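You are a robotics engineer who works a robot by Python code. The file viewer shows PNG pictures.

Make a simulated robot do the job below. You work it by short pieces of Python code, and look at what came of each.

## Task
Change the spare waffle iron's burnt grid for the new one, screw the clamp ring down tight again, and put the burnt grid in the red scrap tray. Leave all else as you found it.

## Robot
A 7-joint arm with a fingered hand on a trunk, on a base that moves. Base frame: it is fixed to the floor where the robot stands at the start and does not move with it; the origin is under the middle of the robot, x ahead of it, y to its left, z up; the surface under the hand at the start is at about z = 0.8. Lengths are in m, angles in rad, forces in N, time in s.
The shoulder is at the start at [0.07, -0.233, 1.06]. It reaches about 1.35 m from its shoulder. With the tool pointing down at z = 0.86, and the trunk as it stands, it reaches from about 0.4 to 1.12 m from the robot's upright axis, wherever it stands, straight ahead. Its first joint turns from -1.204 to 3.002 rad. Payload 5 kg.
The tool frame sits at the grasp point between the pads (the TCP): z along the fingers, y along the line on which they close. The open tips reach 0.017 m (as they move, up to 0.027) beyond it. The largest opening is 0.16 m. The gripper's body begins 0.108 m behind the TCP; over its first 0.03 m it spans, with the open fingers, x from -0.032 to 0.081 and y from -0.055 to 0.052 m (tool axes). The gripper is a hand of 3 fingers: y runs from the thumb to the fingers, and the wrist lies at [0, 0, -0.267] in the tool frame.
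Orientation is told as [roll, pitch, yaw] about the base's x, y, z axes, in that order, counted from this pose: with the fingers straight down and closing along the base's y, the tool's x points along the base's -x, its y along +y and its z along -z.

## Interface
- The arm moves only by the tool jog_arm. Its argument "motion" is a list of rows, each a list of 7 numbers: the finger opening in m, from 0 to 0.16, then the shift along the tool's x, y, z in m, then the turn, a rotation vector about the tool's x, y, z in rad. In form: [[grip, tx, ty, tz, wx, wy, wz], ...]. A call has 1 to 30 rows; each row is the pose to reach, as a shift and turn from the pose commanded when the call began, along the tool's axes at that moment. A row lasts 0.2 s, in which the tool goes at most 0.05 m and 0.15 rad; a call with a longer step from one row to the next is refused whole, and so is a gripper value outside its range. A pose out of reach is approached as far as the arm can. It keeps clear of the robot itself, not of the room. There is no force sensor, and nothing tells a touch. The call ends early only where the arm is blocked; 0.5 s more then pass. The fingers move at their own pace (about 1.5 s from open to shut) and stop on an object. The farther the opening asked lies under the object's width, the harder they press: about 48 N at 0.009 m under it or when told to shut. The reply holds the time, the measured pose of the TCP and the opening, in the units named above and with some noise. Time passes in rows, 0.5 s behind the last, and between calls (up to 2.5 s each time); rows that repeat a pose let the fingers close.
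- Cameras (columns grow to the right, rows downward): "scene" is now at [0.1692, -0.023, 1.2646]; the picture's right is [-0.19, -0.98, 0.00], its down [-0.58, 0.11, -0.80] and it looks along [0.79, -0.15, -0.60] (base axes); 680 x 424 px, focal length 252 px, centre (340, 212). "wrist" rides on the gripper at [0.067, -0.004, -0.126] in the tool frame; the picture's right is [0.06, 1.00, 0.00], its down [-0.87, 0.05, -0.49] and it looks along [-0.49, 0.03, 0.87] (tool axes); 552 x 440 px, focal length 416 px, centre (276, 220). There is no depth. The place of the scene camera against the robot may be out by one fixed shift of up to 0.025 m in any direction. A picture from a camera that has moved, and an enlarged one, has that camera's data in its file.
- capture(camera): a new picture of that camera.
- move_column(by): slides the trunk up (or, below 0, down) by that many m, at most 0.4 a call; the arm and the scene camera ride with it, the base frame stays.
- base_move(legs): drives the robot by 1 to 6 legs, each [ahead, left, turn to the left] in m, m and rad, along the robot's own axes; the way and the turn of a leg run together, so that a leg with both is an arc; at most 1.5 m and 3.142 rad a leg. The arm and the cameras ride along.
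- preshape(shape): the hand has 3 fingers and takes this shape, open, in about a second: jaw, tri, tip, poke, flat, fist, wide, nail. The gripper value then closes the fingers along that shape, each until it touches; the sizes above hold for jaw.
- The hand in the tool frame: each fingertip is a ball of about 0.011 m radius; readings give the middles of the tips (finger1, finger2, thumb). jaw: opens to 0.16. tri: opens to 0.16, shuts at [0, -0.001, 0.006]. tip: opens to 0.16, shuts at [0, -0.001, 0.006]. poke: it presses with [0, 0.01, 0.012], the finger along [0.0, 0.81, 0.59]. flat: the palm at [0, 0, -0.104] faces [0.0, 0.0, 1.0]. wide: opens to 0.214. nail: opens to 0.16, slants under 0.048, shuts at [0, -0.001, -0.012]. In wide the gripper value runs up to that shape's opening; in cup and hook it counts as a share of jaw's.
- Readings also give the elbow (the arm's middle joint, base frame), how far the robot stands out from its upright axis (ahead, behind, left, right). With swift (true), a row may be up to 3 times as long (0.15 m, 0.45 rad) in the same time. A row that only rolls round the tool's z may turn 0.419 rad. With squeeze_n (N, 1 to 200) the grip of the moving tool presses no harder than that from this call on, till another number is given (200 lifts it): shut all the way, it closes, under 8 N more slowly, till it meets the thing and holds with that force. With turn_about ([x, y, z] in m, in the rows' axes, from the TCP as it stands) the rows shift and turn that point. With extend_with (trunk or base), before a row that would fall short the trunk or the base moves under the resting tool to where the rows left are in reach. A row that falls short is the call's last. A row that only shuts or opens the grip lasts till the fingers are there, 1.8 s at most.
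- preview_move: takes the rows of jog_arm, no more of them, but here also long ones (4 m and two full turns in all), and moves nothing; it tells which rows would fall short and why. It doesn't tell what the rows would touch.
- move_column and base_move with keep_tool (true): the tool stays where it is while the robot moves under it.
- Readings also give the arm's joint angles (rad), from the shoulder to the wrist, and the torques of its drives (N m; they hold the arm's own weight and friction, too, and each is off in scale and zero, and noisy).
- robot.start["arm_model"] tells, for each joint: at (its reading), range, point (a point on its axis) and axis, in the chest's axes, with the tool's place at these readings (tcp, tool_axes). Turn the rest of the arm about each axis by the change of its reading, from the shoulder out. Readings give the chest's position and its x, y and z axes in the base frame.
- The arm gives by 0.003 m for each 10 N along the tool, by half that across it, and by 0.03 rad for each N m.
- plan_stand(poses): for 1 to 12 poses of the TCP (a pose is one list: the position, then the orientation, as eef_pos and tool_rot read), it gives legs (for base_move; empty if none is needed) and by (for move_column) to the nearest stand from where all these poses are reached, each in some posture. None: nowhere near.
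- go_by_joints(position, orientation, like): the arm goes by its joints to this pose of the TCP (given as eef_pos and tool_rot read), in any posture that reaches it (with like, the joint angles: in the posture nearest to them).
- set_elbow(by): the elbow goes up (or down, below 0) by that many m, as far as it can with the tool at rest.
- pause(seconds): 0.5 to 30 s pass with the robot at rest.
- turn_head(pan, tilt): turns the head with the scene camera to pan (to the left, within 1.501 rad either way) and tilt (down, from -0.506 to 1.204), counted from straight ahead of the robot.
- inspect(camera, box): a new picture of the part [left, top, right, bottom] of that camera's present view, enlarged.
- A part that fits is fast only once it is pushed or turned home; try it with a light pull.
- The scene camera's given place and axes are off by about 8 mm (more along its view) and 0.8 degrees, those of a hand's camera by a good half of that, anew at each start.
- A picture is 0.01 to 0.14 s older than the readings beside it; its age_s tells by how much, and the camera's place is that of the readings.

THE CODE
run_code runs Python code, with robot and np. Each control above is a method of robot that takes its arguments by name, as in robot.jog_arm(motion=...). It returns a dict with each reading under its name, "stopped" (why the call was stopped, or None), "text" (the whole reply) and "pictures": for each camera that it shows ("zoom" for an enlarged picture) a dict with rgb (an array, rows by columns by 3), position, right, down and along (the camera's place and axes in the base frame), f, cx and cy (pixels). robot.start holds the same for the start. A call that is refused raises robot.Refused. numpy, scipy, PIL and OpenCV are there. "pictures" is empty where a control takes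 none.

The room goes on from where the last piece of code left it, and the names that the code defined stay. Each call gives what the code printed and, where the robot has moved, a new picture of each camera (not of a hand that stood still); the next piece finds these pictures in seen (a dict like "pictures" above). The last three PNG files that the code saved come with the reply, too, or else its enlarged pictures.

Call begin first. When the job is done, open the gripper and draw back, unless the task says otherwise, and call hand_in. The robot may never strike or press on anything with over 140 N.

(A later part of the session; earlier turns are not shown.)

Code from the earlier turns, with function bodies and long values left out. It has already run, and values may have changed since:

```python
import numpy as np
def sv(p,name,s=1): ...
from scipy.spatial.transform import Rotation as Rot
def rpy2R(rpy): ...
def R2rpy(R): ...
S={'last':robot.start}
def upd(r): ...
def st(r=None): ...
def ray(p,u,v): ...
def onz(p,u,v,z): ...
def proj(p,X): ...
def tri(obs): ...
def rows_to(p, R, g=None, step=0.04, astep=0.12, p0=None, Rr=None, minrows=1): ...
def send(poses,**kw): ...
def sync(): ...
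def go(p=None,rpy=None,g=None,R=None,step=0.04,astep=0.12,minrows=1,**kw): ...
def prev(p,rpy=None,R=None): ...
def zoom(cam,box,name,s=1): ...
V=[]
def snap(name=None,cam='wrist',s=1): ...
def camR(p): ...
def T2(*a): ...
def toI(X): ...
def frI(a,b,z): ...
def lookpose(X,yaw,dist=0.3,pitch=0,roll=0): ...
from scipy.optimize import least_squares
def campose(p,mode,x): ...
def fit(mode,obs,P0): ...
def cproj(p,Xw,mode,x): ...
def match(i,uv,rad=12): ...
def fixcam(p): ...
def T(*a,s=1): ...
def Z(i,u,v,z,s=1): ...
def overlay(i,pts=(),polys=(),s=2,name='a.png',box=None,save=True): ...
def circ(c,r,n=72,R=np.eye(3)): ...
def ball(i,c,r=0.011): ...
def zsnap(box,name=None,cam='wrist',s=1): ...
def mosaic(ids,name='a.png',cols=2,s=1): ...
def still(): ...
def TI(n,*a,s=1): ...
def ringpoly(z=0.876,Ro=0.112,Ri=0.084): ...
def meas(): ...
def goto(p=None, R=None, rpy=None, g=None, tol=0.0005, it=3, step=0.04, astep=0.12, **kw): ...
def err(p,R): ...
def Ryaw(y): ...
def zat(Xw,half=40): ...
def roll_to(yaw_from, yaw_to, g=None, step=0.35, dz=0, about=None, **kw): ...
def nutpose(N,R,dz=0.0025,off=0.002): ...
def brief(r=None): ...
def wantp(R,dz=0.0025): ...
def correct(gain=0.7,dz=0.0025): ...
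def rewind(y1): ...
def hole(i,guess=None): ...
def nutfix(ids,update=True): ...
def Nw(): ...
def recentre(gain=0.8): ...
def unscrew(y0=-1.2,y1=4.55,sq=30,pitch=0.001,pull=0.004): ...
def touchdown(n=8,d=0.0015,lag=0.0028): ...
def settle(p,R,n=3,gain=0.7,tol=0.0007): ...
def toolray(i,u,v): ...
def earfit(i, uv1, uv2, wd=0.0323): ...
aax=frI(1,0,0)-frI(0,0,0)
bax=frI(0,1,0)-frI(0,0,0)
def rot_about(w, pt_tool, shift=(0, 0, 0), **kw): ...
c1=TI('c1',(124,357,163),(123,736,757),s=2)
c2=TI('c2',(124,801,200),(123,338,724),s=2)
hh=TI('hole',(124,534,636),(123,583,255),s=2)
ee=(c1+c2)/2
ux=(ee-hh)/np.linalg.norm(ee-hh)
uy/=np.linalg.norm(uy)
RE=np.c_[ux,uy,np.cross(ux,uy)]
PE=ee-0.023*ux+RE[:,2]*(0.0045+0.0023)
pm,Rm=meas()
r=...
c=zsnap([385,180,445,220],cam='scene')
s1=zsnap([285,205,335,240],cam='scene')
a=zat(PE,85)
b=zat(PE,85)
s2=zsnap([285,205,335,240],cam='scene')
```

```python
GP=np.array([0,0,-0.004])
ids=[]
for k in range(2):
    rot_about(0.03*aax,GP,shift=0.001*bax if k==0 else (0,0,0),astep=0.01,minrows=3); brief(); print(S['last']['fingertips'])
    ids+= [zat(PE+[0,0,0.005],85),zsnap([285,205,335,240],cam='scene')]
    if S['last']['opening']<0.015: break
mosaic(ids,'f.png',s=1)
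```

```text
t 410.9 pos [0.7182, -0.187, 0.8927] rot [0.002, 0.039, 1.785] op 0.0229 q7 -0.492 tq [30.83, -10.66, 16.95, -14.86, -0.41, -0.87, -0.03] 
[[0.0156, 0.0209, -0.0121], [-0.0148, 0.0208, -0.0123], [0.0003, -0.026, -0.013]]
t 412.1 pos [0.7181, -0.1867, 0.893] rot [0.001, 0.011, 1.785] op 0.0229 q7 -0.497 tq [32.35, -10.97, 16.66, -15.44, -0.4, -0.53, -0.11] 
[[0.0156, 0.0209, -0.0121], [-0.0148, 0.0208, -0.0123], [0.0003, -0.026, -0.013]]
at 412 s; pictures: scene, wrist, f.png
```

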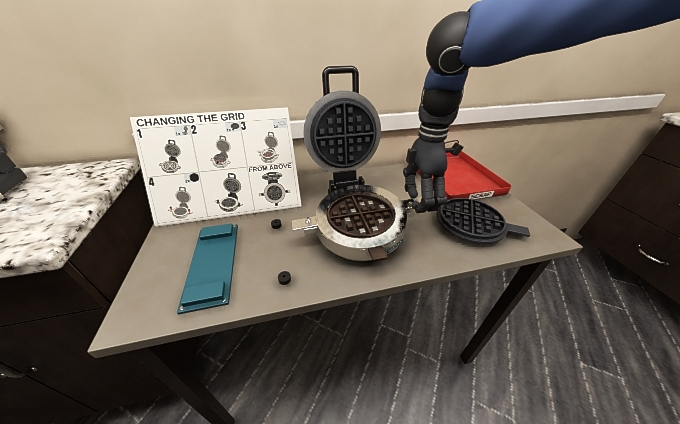

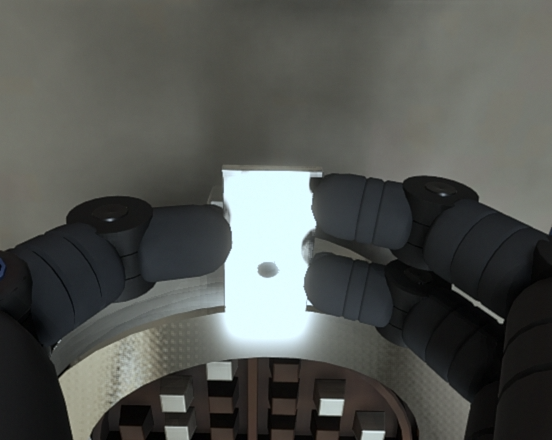

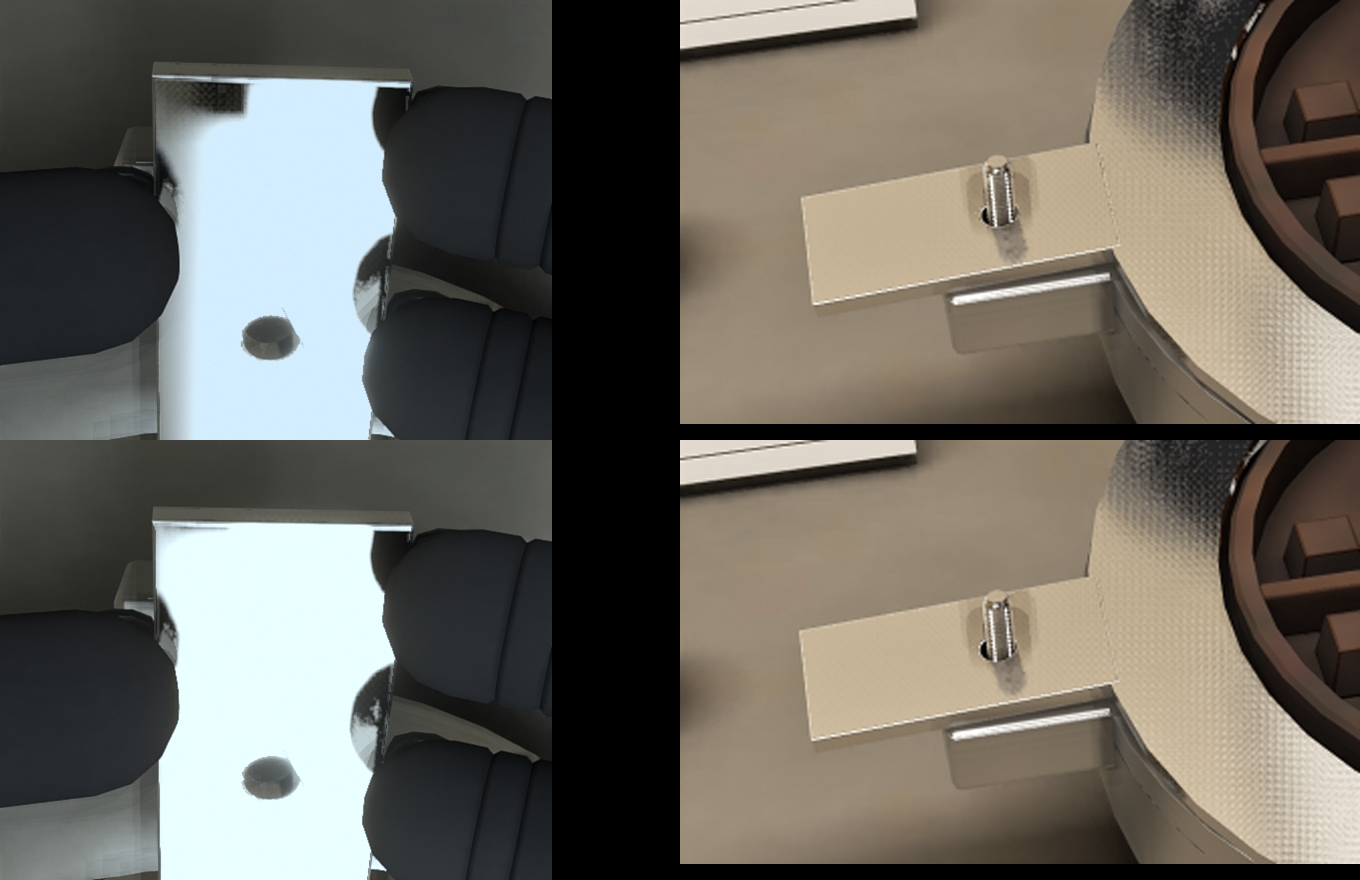

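```python
iw=zsnap([136,130,416,354],'f.png',s=2); print(iw)
print(S['last']['text'])
```

```text
141
time: 412.1
eef_pos: [0.7181, -0.1867, 0.893]
tool_rot: [0.001, 0.011, 1.785]
opening: 0.0229
shape: nail
fingertips: [[0.0156, 0.0209, -0.0121], [-0.0148, 0.0208, -0.0123], [0.0003, -0.026, -0.013]]
joint angles: [2.241, 0.571, -2.206, 1.951, -1.159, 0.415, -0.497]
joint torques: [32.35, -10.97, 16.66, -15.44, -0.4, -0.53, -0.11]
elbow: [0.4656, -0.5112, 1.3936]
joints allow a turn about the tool's z of: [3.491, -2.443]
trunk travel left (down, up): [-0.498, 0.442]
robot x, y, heading: [0.0022, -0.0039, -0.001]
stands out: [0.809, 0.28, 0.28, 0.612]
chest position: [0.0046, -0.0046, 1.1063]
chest axes: [[1.0, 0.0, -0.0044], [0.0, 1.0, 0.0036], [0.0044, -0.0036, 1.0]]
head pan, tilt: [0.002, 0.648]
at 412 s; pictures: f.png
```

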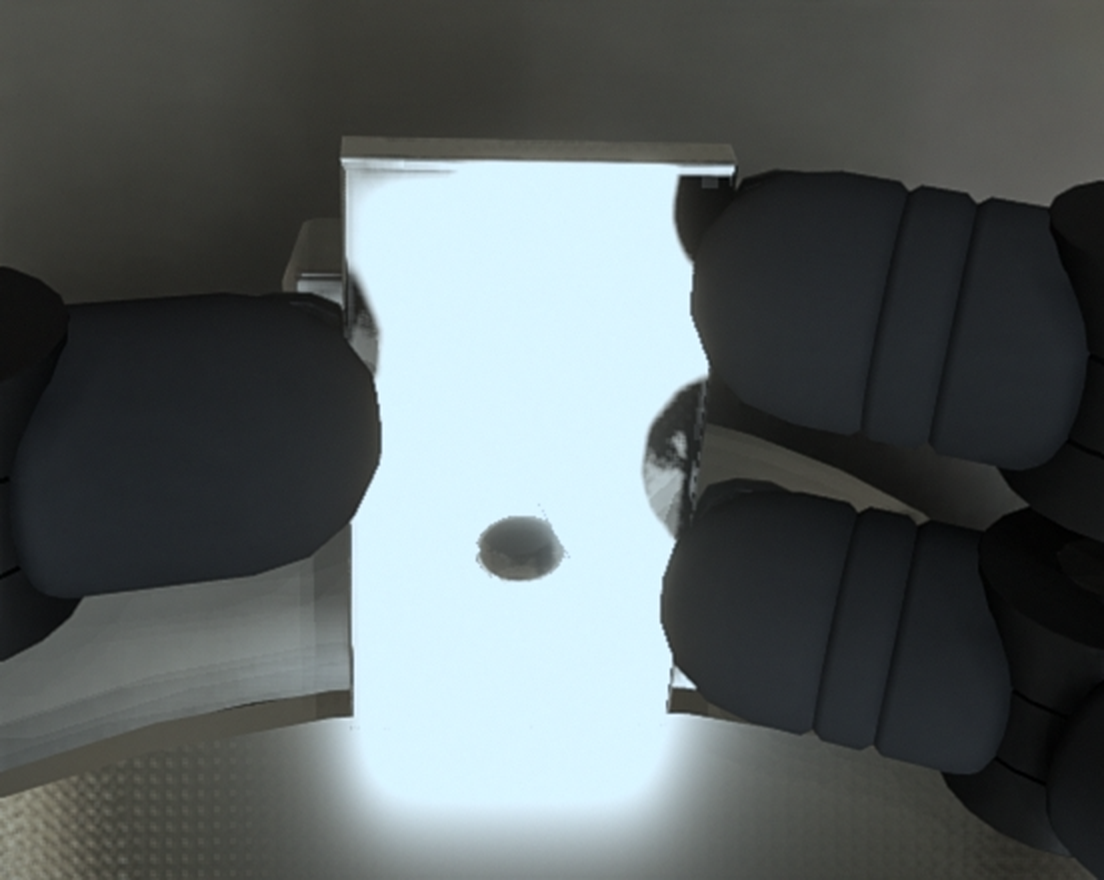

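```python
# ring model: origin at the near hole's top centre, x outward, y as the tool's y, z down
RM={'c1':[0.041,-0.0162,0],'c2':[0.041,0.0162,0],'h':[0,0,0],'k1':[-0.0218,-0.0162,0],'k2':[-0.0218,0.0162,0],'far':[-0.272,0,0]}
def pnp(i,d,s=1,x0=None,extra=None):
    p=V[i]; q=fixcam(p)
    P=np.array([RM[k] for k in d]); uv=np.array(list(d.values()))/s
    def f(x):
        Xt=P@Rot.from_rotvec(x[3:]).as_matrix().T+x[:3]
        return (proj(q,p['eef']+Xt@p['Rt'].T)-uv).ravel()
    so=least_squares(f,np.array([-0.018,0,-0.005,0,0,0.]) if x0 is None else x0,x_scale=0.01)
    print('hole in tool',so.x[:3].round(4),'rot',so.x[3:].round(3),'res',np.abs(so.fun).max().round(1))
    return so.x
x=pnp(141,dict(c1=(342,160),c2=(736,166),h=(520,548),k1=(353,716),k2=(668,712)),2)
Rr=Rot.from_rotvec(x[3:]).as_matrix()
for xx in (0.033,0.018,0.003):
    print([(Rr@[xx,yy,0]+x[:3]).round(4) for yy in (-0.0162,0.0162)])
```

```text
hole in tool [-0.0175 -0.0019 -0.0019] rot [ 0.076  0.071 -0.01 ] res 0.8
[array([ 0.0152, -0.0183, -0.0055]), array([ 0.0156,  0.014 , -0.0031])]
[array([ 0.0002, -0.0182, -0.0044]), array([ 0.0006,  0.0141, -0.002 ])]
[array([-0.0147, -0.0181, -0.0034]), array([-0.0143,  0.0143, -0.0009])]
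at 412 s; pictures: none, as the robot has not moved
```

```python
rot_about(-0.06*aax,GP,astep=0.015,minrows=3); 
go(S['p']+[0,0,-0.005],minrows=4); brief()
go(g=0.046,minrows=2); brief()
iw=zsnap([136,130,416,354]); sv(V[iw],'f.png',2); s2=zsnap([285,205,335,240],'g.png',cam='scene'); print(iw)
```

```text
t 414.3 pos [0.7186, -0.1858, 0.8911] rot [0.001, 0.062, 1.787] op 0.0205 q7 -0.483 tq [29.07, -11.37, 14.48, -13.98, 0.16, -0.71, -0.04] 
t 415.7 pos [0.7183, -0.1862, 0.8881] rot [0.001, 0.062, 1.785] op 0.0476 q7 -0.48 tq [31.31, -10.94, 16.17, -13.27, -0.61, -0.7, -0.06] 
142
at 416 s; pictures: scene, wrist, f.png, g.png
```

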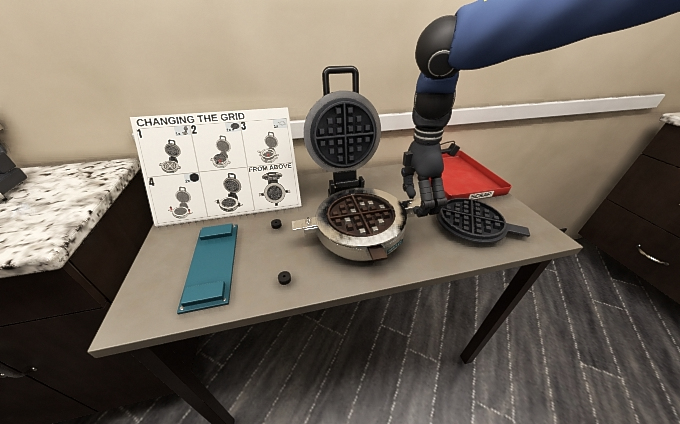

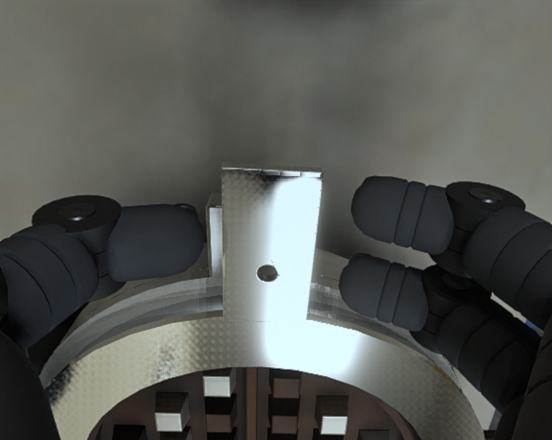

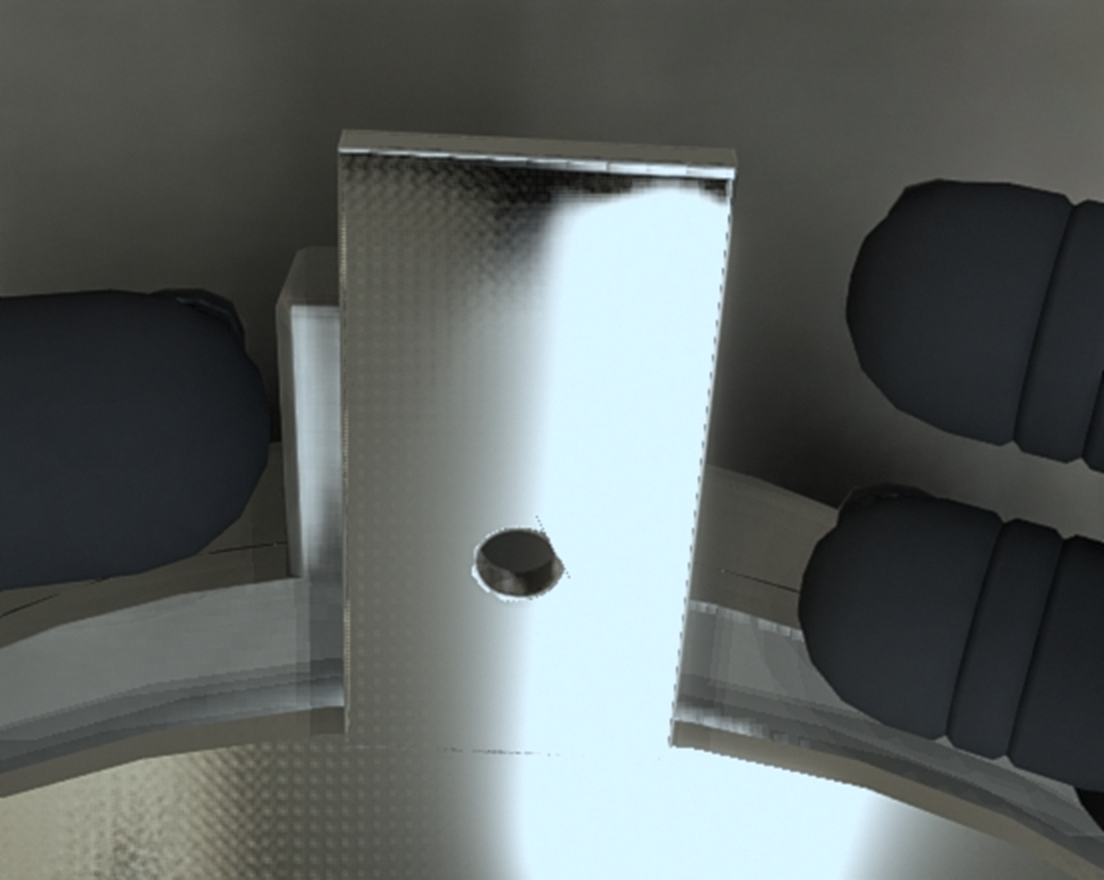

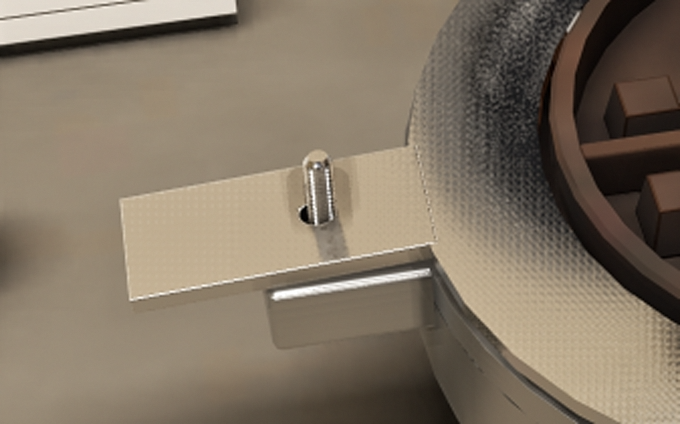

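```python
x=pnp(142,dict(c1=(338,151),c2=(736,174),h=(518,563),k1=(344,735),k2=(671,746)),2)
pm,Rm=meas(); hw=pm+Rm@x[:3]; print(hw)
PE2=hw-RE@np.array([-0.0165,-0.0005,-0.0092]); print(PE2-pm)
print(settle(PE2,RE,3))
iw=zsnap([136,130,416,354])
r=go(g=0.0,squeeze_n=45); r=go(minrows=3); brief(); print(r['fingertips'])
iw2=zsnap([136,130,416,354]); sv(V[iw2],'f.png',2); sv(V[iw],'g.png',1); print(iw,iw2)
```

```text
hole in tool [-0.017  -0.0022 -0.0053] rot [ 0.003  0.021 -0.007] res 1.5
[ 0.71673274 -0.16881498  0.89232752]
[ 0.0016481   0.00060187 -0.00384264]
(array([ 0.0002, -0.0005,  0.0008]), array([-0.004, -0.004,  0.004]))
t 420.7 pos [0.72, -0.1856, 0.8883] rot [-0.008, 0.069, 1.791] op 0.0235 q7 -0.487 tq [27.54, -11.07, 12.45, -13.58, -1.21, -0.78, -0.1] 
[[0.0147, 0.0204, -0.0117], [-0.0151, 0.0204, -0.0119], [0.0, -0.0257, -0.0152]]
144 145
at 421 s; pictures: scene, wrist, f.png, g.png
```

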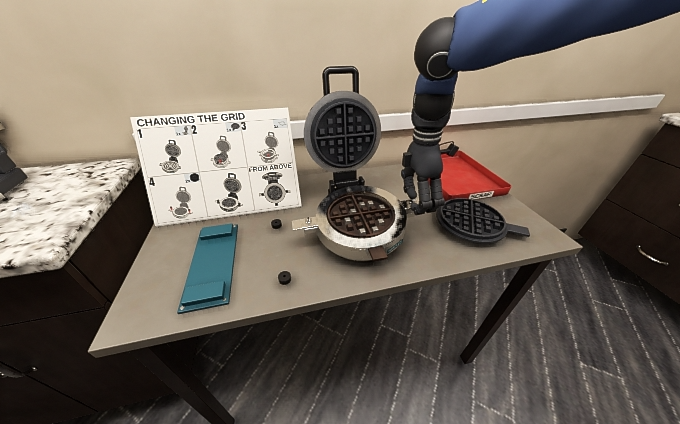

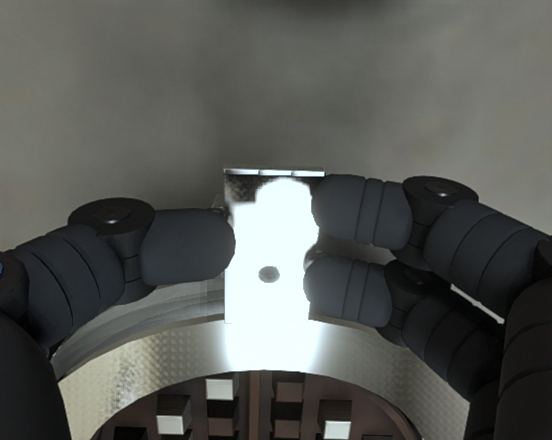

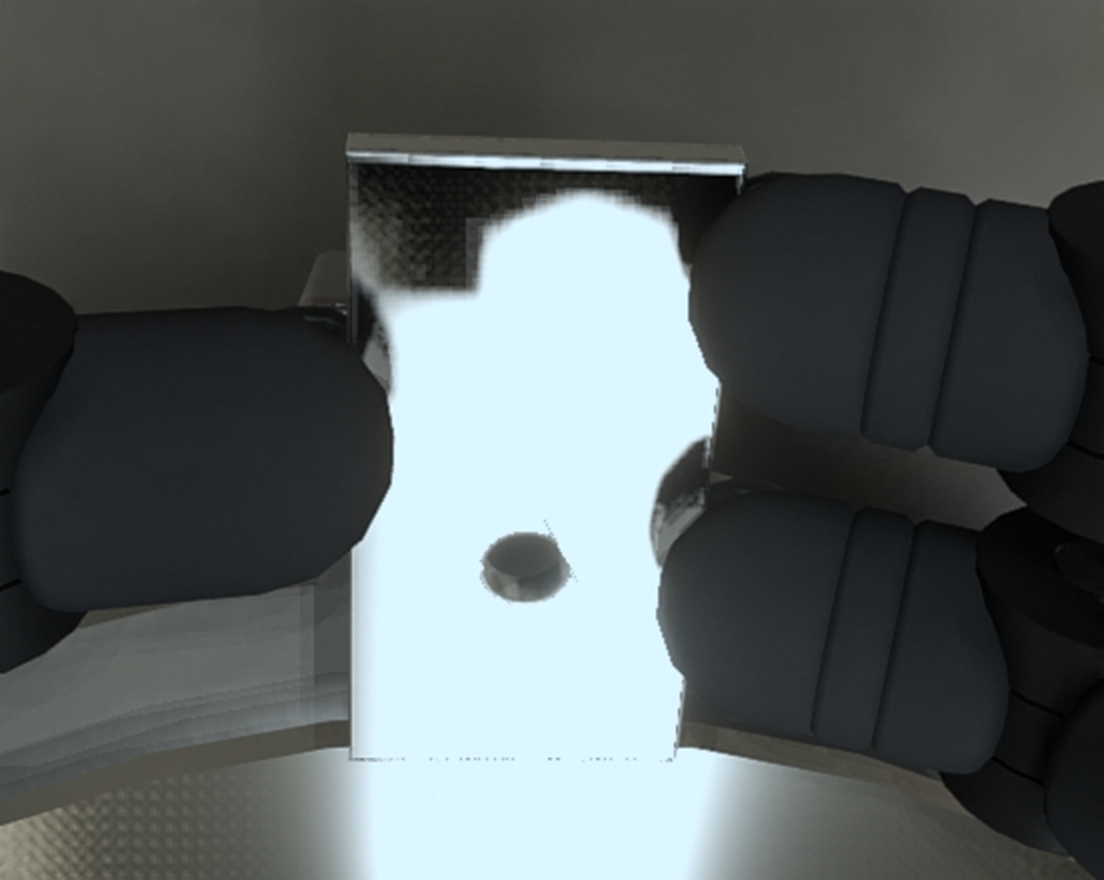

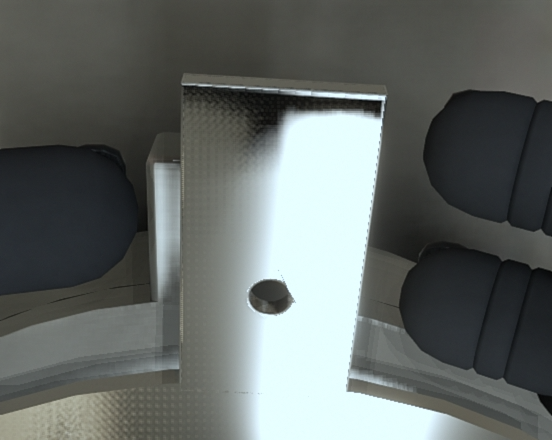

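```python
ids=[]
go(S['p']+[0,0,0.004]-0.0012*bax,minrows=3); brief()
ids+= [zsnap([136,130,416,354]),zsnap([285,205,335,240],cam='scene')]
for k in range(2):
    rot_about(0.025*aax,GP,shift=(0,0,0.002),astep=0.01,minrows=3); brief(); print(S['last']['fingertips'])
    ids+= [zsnap([136,130,416,354]),zsnap([285,205,335,240],cam='scene')]
    if S['last']['opening']<0.015: break
mosaic(ids,'f.png',s=1); print(ids)
```

```text
t 421.6 pos [0.7208, -0.1872, 0.8889] rot [-0.006, 0.07, 1.795] op 0.0235 q7 -0.49 tq [32.19, -10.39, 15.69, -15.1, -1.26, -1.0, -0.13] 
t 422.5 pos [0.7202, -0.187, 0.8909] rot [0.0, 0.049, 1.791] op 0.0229 q7 -0.499 tq [31.43, -10.8, 16.1, -16.02, -0.43, -0.51, -0.08] 
[[0.0152, 0.0201, -0.0124], [-0.0151, 0.0204, -0.0119], [-0.0005, -0.0255, -0.013]]
t 423.5 pos [0.7217, -0.1867, 0.8917] rot [-0.007, 0.029, 1.794] op 0.0227 q7 -0.503 tq [32.06, -9.81, 17.88, -15.39, -0.73, -0.85, -0.23] 
[[0.0152, 0.0201, -0.0124], [-0.0151, 0.0204, -0.0119], [-0.0005, -0.0255, -0.013]]
[146, 147, 148, 149, 150, 151]
at 424 s; pictures: scene, wrist, f.png
```

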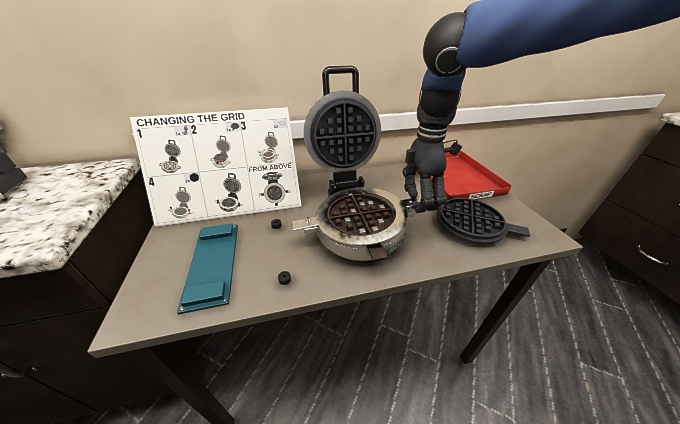

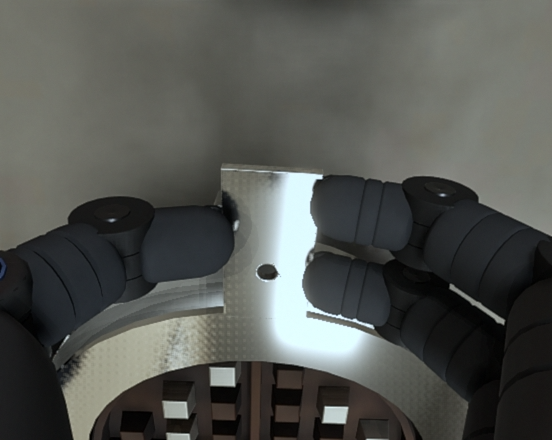

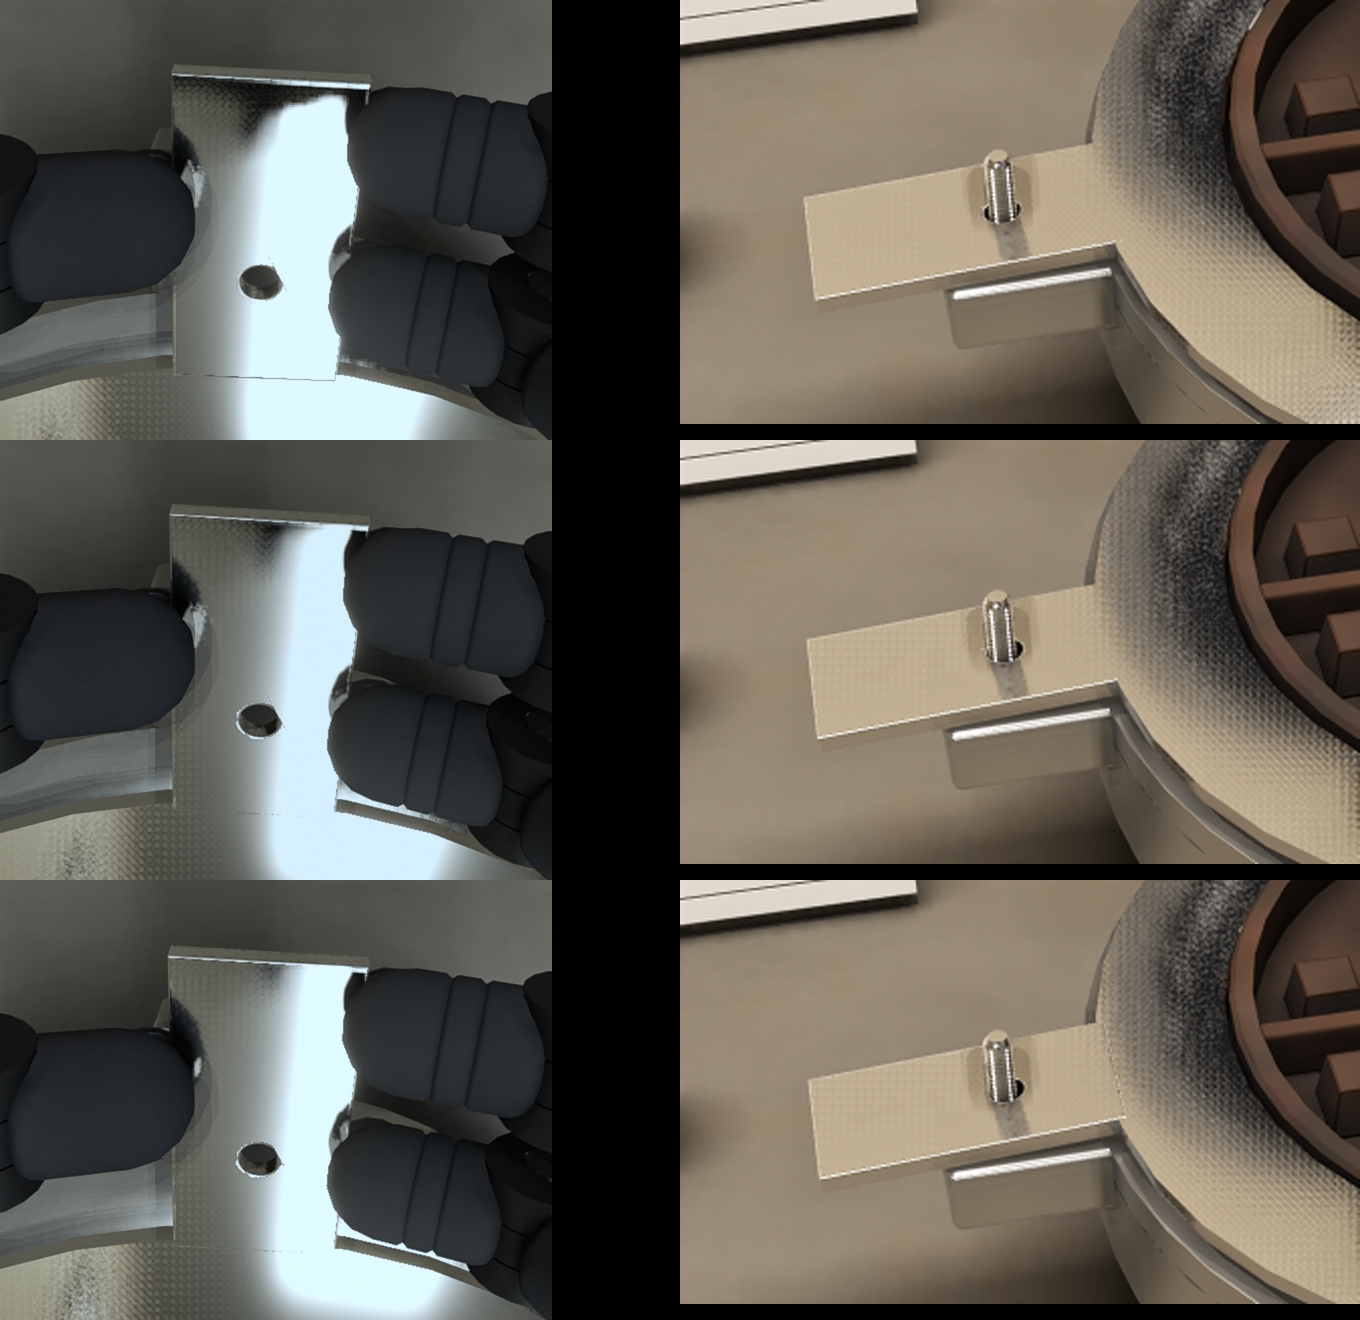

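```python
x=pnp(150,dict(c1=(168,957-880),c2=(369,969-880),h=(258,1159-880),k1=(173,1238-880),k2=(336,1248-880)),1)
ids=[]
for k in range(3):
    go(S['p']+0.0007*bax,minrows=2); brief(); 
    ids+= [zsnap([136,130,416,354]),zsnap([285,205,335,240],cam='scene')]
mosaic(ids,'f.png',s=1); print(ids)
```

```text
hole in tool [-0.0165 -0.0022 -0.005 ] rot [-0.026  0.072 -0.007] res 1.6
t 424.1 pos [0.7212, -0.187, 0.8913] rot [-0.007, 0.031, 1.794] op 0.0221 q7 -0.503 tq [31.68, -11.85, 18.2, -15.28, -0.38, -0.63, -0.07] 
t 424.6 pos [0.7212, -0.1869, 0.8913] rot [-0.007, 0.029, 1.794] op 0.0221 q7 -0.503 tq [31.97, -11.11, 17.24, -14.76, -0.25, -0.7, -0.09] 
t 425.3 pos [0.7201, -0.1856, 0.8932] rot [-0.007, 0.031, 1.794] op 0.0221 q7 -0.499 tq [31.01, -11.16, 18.1, -14.56, 0.48, -0.41, -0.11] 
[152, 153, 154, 155, 156, 157]
at 425 s; pictures: scene, wrist, f.png
```

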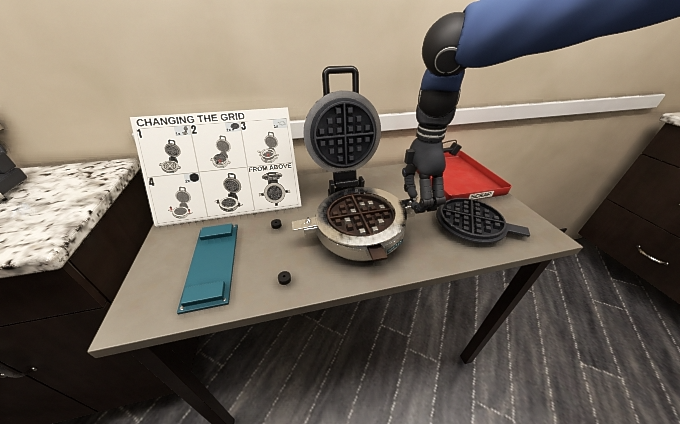

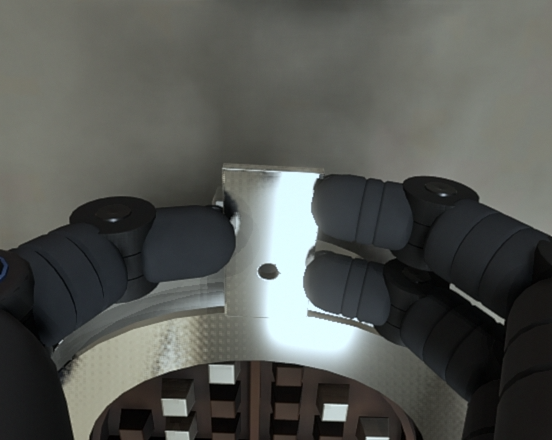

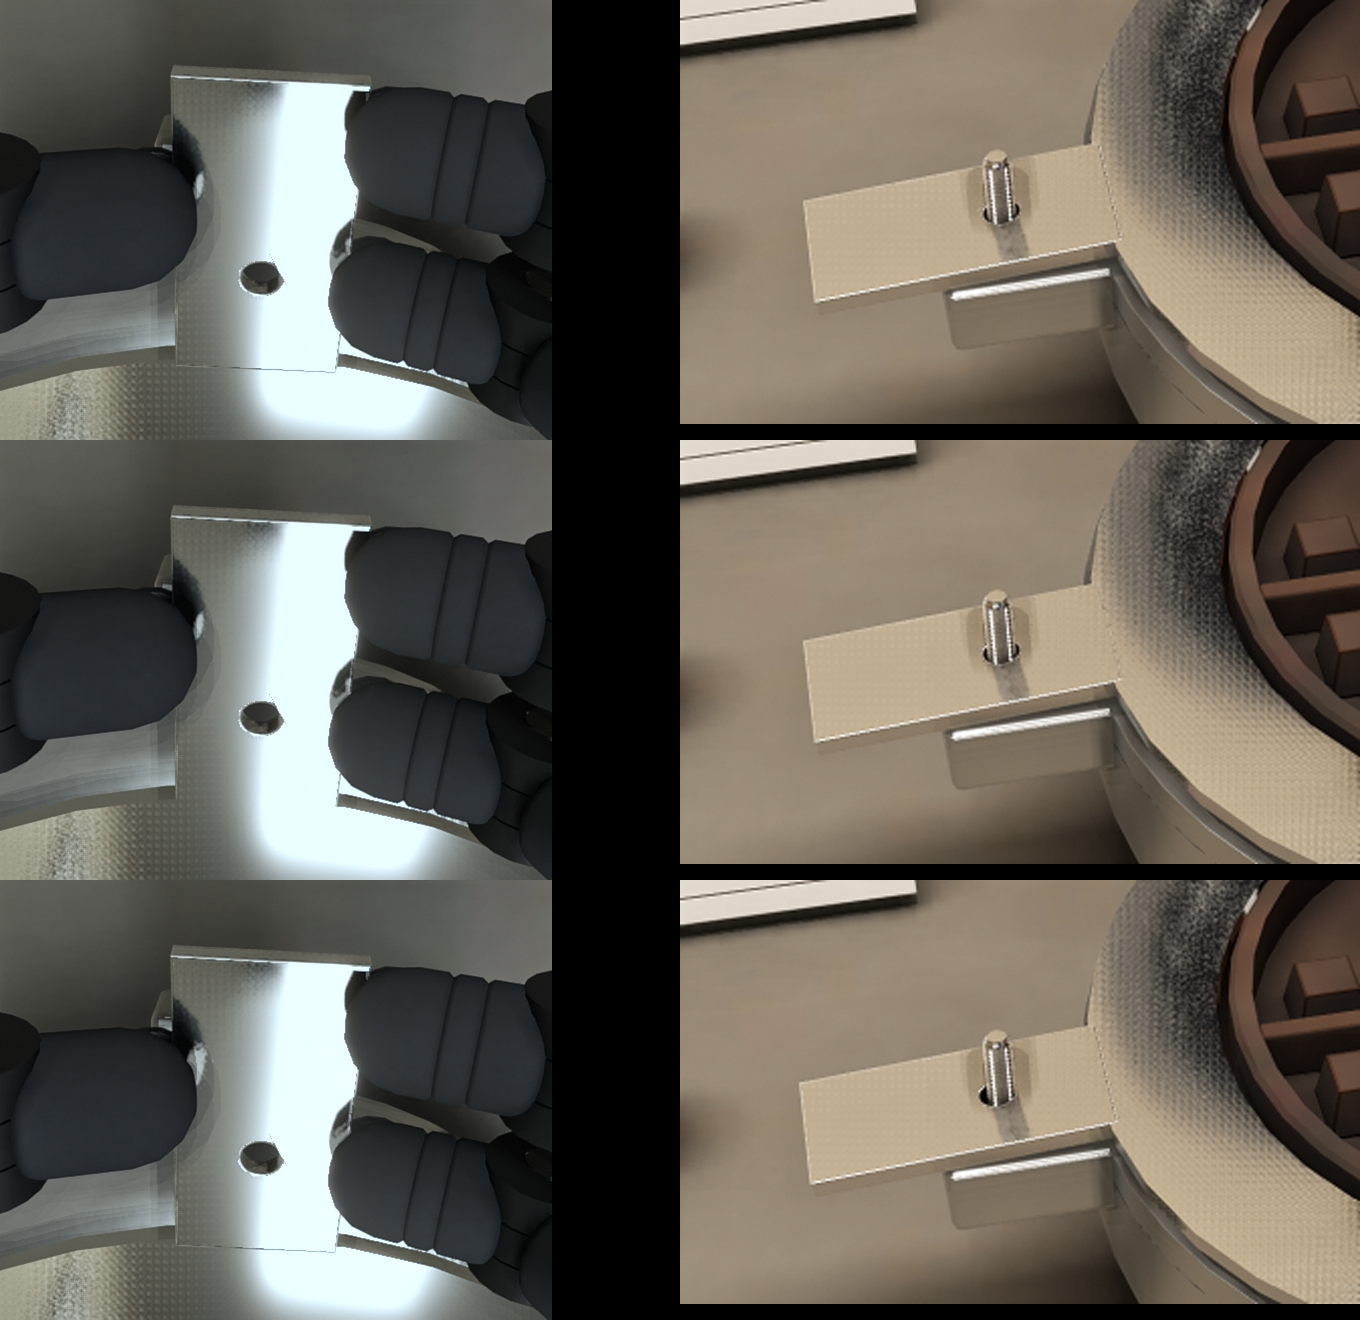

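```python
ids=[]
for k in range(3):
    rot_about(0.03*aax,GP,astep=0.01,minrows=3); brief(); print(S['last']['fingertips'])
    ids+= [zsnap([136,130,416,354]),zsnap([285,205,335,240],cam='scene')]
    if S['last']['opening']<0.015: break
mosaic(ids,'f.png',s=1); print(ids)
```

```text
t 426.1 pos [0.7211, -0.1858, 0.8917] rot [-0.005, 0.002, 1.791] op 0.0214 q7 -0.504 tq [31.1, -13.24, 19.19, -13.07, 1.51, -0.15, -0.22] 
[[0.0149, 0.0199, -0.0126], [-0.0148, 0.0215, -0.0106], [-0.0005, -0.0255, -0.013]]
t 427.0 pos [0.7208, -0.1857, 0.8922] rot [-0.003, -0.035, 1.791] op 0.0213 q7 -0.515 tq [31.56, -12.16, 18.61, -13.15, 0.45, -0.53, -0.09] 
[[0.0151, 0.0207, -0.012], [-0.0148, 0.0215, -0.0106], [-0.0005, -0.0255, -0.013]]
t 427.9 pos [0.7206, -0.1856, 0.892] rot [-0.002, -0.067, 1.789] op 0.0214 q7 -0.52 tq [32.16, -13.25, 20.09, -14.38, 1.62, -0.13, -0.03] 
[[0.0151, 0.0207, -0.012], [-0.0143, 0.0211, -0.0118], [-0.0005, -0.0255, -0.013]]
[158, 159, 160, 161, 162, 163]
at 428 s; pictures: scene, wrist, f.png
```

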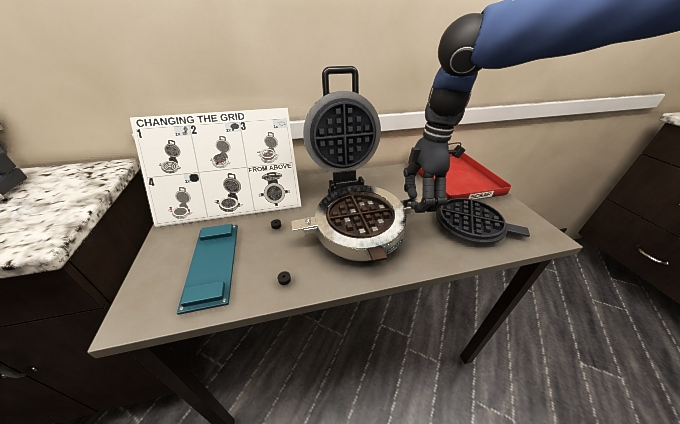

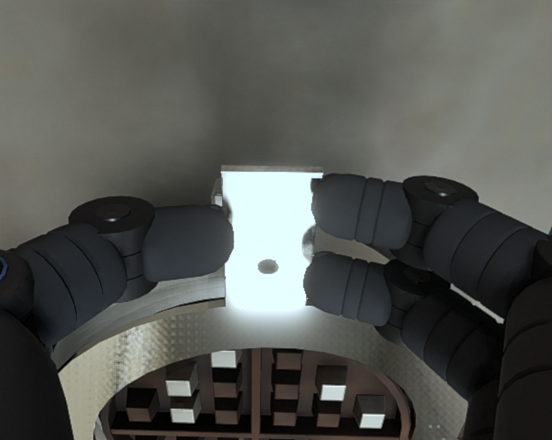

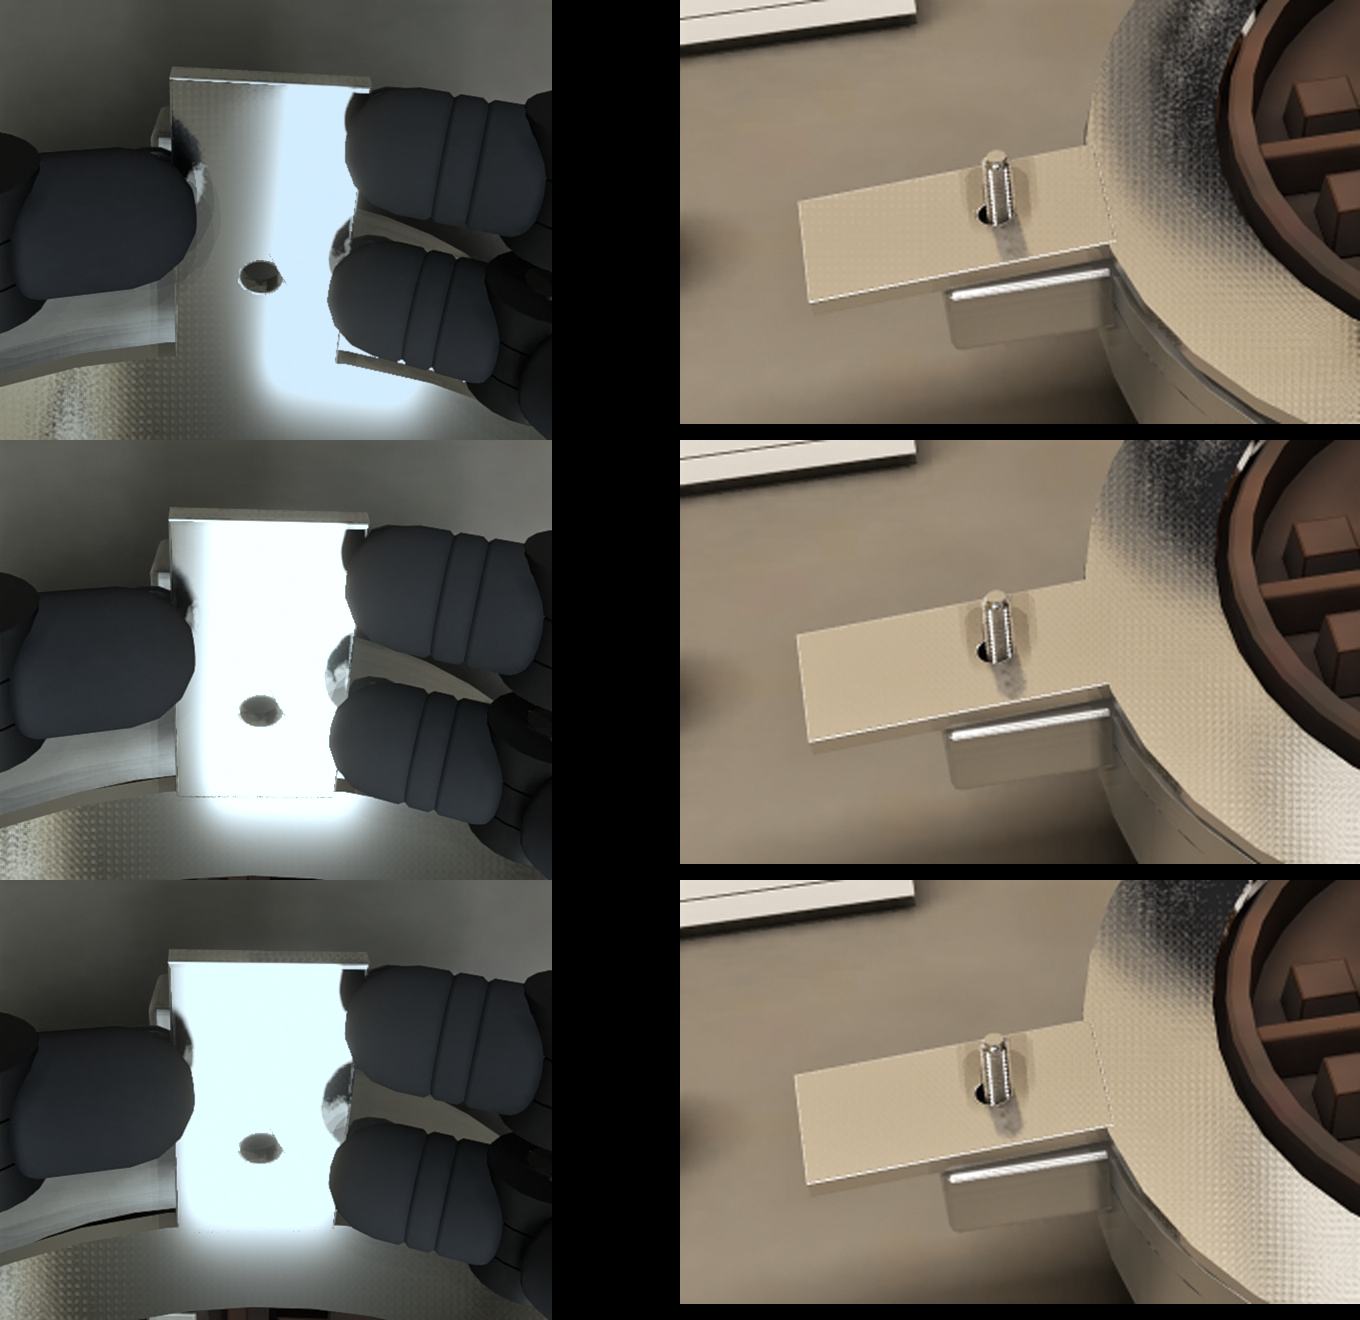

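```python
pm,Rm=meas()
Rn=Rot.from_matrix(RE@Rm.T).as_matrix()@S['R']
go(S['p']-0.001*bax,R=Rn,astep=0.02); brief()
go(S['p']+[0,0,-0.003],minrows=3); brief()
go(g=0.046,minrows=2); brief()
iw=zsnap([136,130,416,354]); sv(V[iw],'f.png',2); print(iw)
PIV=np.array([0.6564,0.0936,0.867])
def ringpose(psi,tau,L=0.2885,roll=0):
    # tool pose holding the right ear, ring swung by psi (clockwise) about the left stud and raised by tau
    h=-bax*np.cos(psi)-aax*np.sin(psi); z=np.array([0,0,1.])
    u=h*np.cos(tau)+z*np.sin(tau); zt=-(z*np.cos(tau)-h*np.sin(tau)); y=np.cross(zt,u)
    R=np.c_[u,y,zt]@Rot.from_rotvec([roll,0,0]).as_matrix()
    return PIV+[0,0,0.015*abs(np.tan(tau))]+R@np.array([L,0.002,0.0005]),R
def prevposes(poses):
    pc,Rc=S['p'],S['R']
    rows=[[S['g']]+list(map(float,Rc.T@(p-pc)))+list(map(float,Rot.from_matrix(Rc.T@R).as_rotvec())) for p,R in poses]
    r=robot.preview_move(motion=rows); print(r['text']); return r
path=[(2,0.08),(2,0.27),(20,.27),(40,.27),(60,.27),(75,.25),(90,.17),(98,0.1),(100,0),(120,0),(140,0),(160,0),(172,0),(172,-0.2)]
poses=[ringpose(np.radians(a),t) for a,t in path]
for p,R in poses: print(p.round(3),R2rpy(R).round(2))
r=prevposes(poses)
```

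```text
t 429.8 pos [0.7201, -0.1867, 0.8928] rot [0.0, 0.062, 1.791] op 0.0206 q7 -0.49 tq [31.46, -10.75, 16.35, -14.1, -0.55, -0.76, -0.15] 
t 430.5 pos [0.7197, -0.1854, 0.8908] rot [0.0, 0.062, 1.791] op 0.02 q7 -0.49 tq [29.0, -11.36, 15.11, -13.37, -0.14, -0.62, -0.03] 
t 431.9 pos [0.7208, -0.1859, 0.8891] rot [-0.002, 0.062, 1.789] op 0.0471 q7 -0.487 tq [30.63, -10.08, 16.79, -14.65, -0.74, -0.77, -0.06] 
164
[ 0.715 -0.188  0.891] [-0.    0.08  1.78]
[ 0.713 -0.179  0.948] [-0.    0.27  1.78]
[ 0.626 -0.183  0.948] [0.   0.27 1.47]
[ 0.533 -0.156  0.948] [0.   0.27 1.12]
[ 0.455 -0.099  0.948] [0.   0.27 0.77]
[ 0.411 -0.041  0.942] [0.   0.25 0.51]
[0.38  0.026 0.918] [0.   0.17 0.25]
[0.371 0.065 0.897] [-0.    0.1   0.11]
[0.369 0.075 0.866] [0.   0.   0.07]
[0.379 0.174 0.866] [ 0.    0.   -0.28]
[0.424 0.264 0.866] [ 0.    0.   -0.63]
[0.496 0.334 0.866] [ 0.    0.   -0.98]
[0.55  0.362 0.866] [ 0.    0.   -1.18]
[0.552 0.356 0.812] [ 0.   -0.2  -1.18]
every row is in reach
fingertips at the last pose, as now bent (base frame): [[0.578, 0.385, 0.818], [0.589, 0.357, 0.824], [0.519, 0.345, 0.822]]
at 432 s; pictures: scene, wrist, f.png
```

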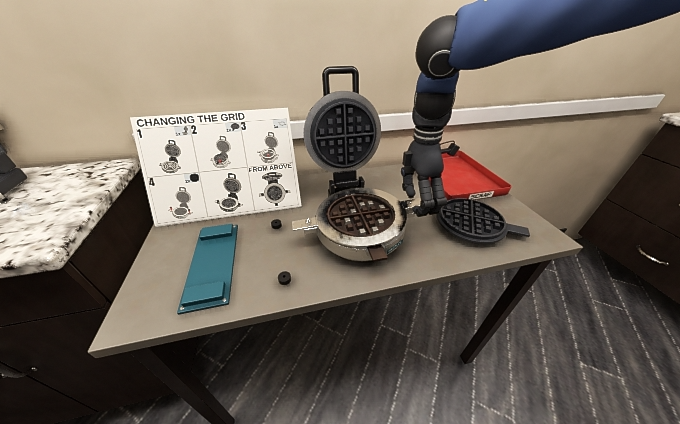

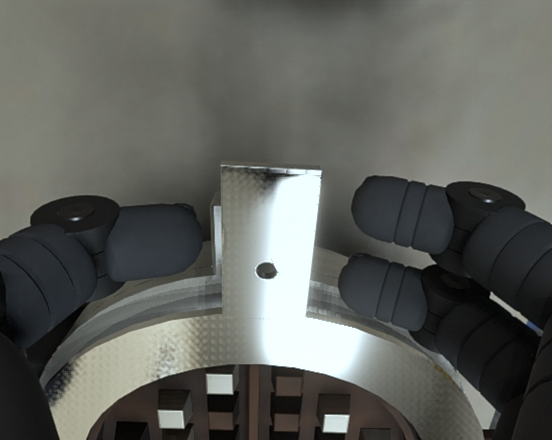

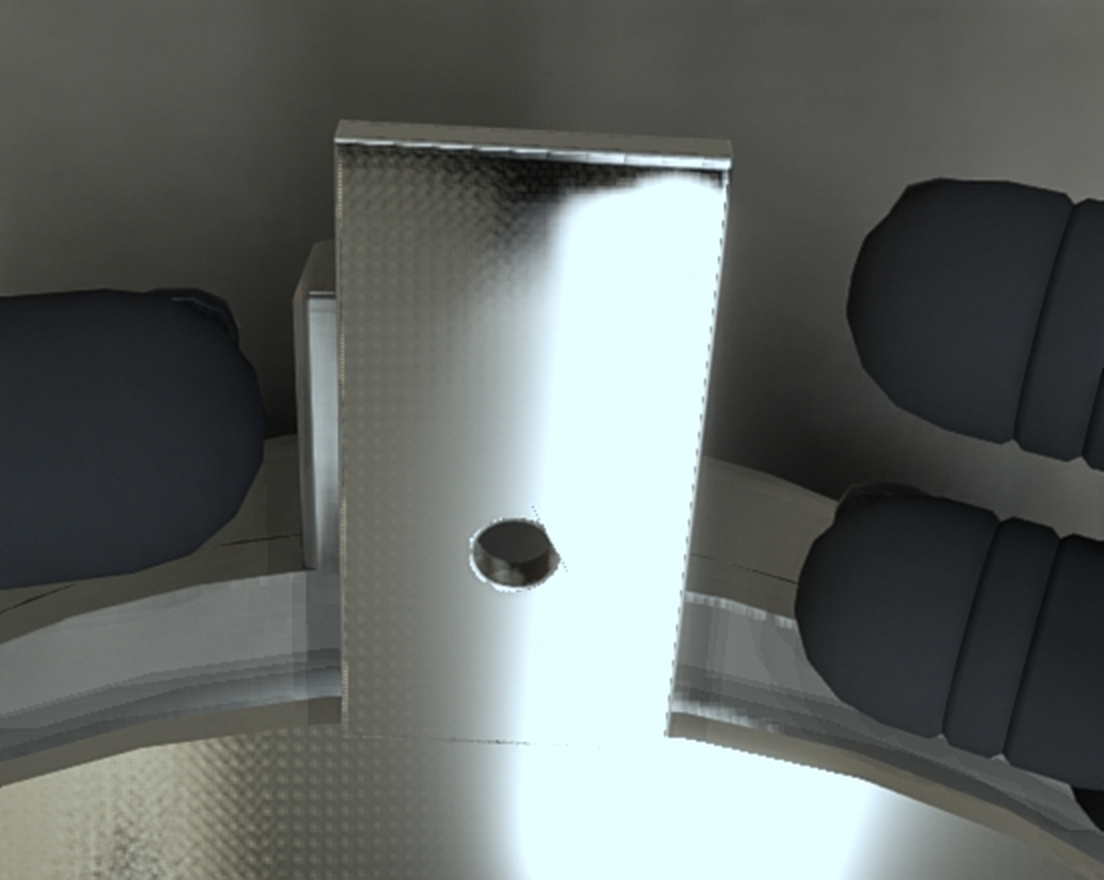

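```python
x=pnp(164,dict(c1=(335,142),c2=(731,167),h=(514,554),k1=(342,724),k2=(668,737)),2)
pm,Rm=meas(); hw=pm+Rm@x[:3]; print(hw)
psi=np.arctan2(-(hw-PIV)@aax,-(hw-PIV)@bax); print('psi',psi,'dist',np.linalg.norm(hw-PIV))
RE=ringpose(psi,0.072)[1]
PE2=hw-RE@np.array([-0.0165,-0.0015,-0.0085]); print(PE2-pm)
print(settle(PE2,RE,3))
r=go(g=0.0,squeeze_n=40); r=go(minrows=3); brief(); print(r['fingertips'])
RS={'psi':psi,'tau':0.072}
def ringmove(psi1,tau1,n=None,extra=(0,0,0)):
    # carry the commanded pose along with the ring's hinge motion
    ps0,t0=RS['psi'],RS['tau']
    n=n or max(2,int(np.ceil(max(abs(psi1-ps0),abs(tau1-t0))/0.035)))
    p0,Ra=ringpose(ps0,t0); poses=[]
    dp=S['p']-p0; dR=Ra.T@S['R']
    for k in range(1,n+1):
        f=k/n; p,Rb=ringpose(ps0+(psi1-ps0)*f,t0+(tau1-t0)*f)
        poses.append((p+dp+np.array(extra)*f,Rb@dR,S['g']))
    r=send(poses); RS['psi'],RS['tau']=psi1,tau1
    p,Rb=ringpose(psi1,tau1); pm,Rm=meas()
    print('psi %.0f tau %.2f'%(np.degrees(psi1),tau1),'off(tool)',(Rb.T@(pm-p)).round(4),'rot',Rot.from_matrix(Rb.T@Rm).as_rotvec().round(3),'op',r['opening'],'q',r['joint angles'],'tq',r['joint torques'][3:],r['stopped'] or '')
    return r
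ids=[]
ringmove(psi,0.09,extra=(0,0,0.002)); ids+=[zsnap([136,130,416,354]),zsnap([285,205,335,240],cam='scene')]
ringmove(psi,0.17); ids+=[zsnap([136,130,416,354]),zsnap([285,205,335,240],cam='scene')]
mosaic(ids,'f.png')
```

```text
hole in tool [-0.0167 -0.0025 -0.0043] rot [-0.009  0.024 -0.007] res 1.4
[ 0.71958297 -0.16884519  0.89239828]
psi 0.010228724213644572 dist 0.27113582933045227
[ 0.00131973  0.00010913 -0.00399272]
(array([ 0.0006, -0.0009,  0.0008]), array([-0.004,  0.004, -0.   ]))
t 436.4 pos [0.7226, -0.1849, 0.8882] rot [-0.001, 0.073, 1.808] op 0.0239 q7 -0.504 tq [27.84, -10.18, 12.68, -12.09, 0.17, -0.74, -0.1] 
[[0.0153, 0.021, -0.0119], [-0.0148, 0.0213, -0.012], [-0.0008, -0.0255, -0.0138]]
psi 1 tau 0.09 off(tool) [-0.0002  0.0003  0.0024] rot [-0.003 -0.006  0.001] op 0.0229 q [2.241, 0.522, -2.211, 1.944, -1.197, 0.393, -0.503] tq [-14.26, -1.03, -0.8, -0.14] 
psi 1 tau 0.17 off(tool) [ 0.     -0.0007  0.001 ] rot [ 0.002 -0.003 -0.001] op 0.0229 q [2.283, 0.463, -2.218, 1.943, -1.243, 0.403, -0.485] tq [-16.15, -0.27, -0.72, 0.03]
at 438 s; pictures: scene, wrist, f.png
```

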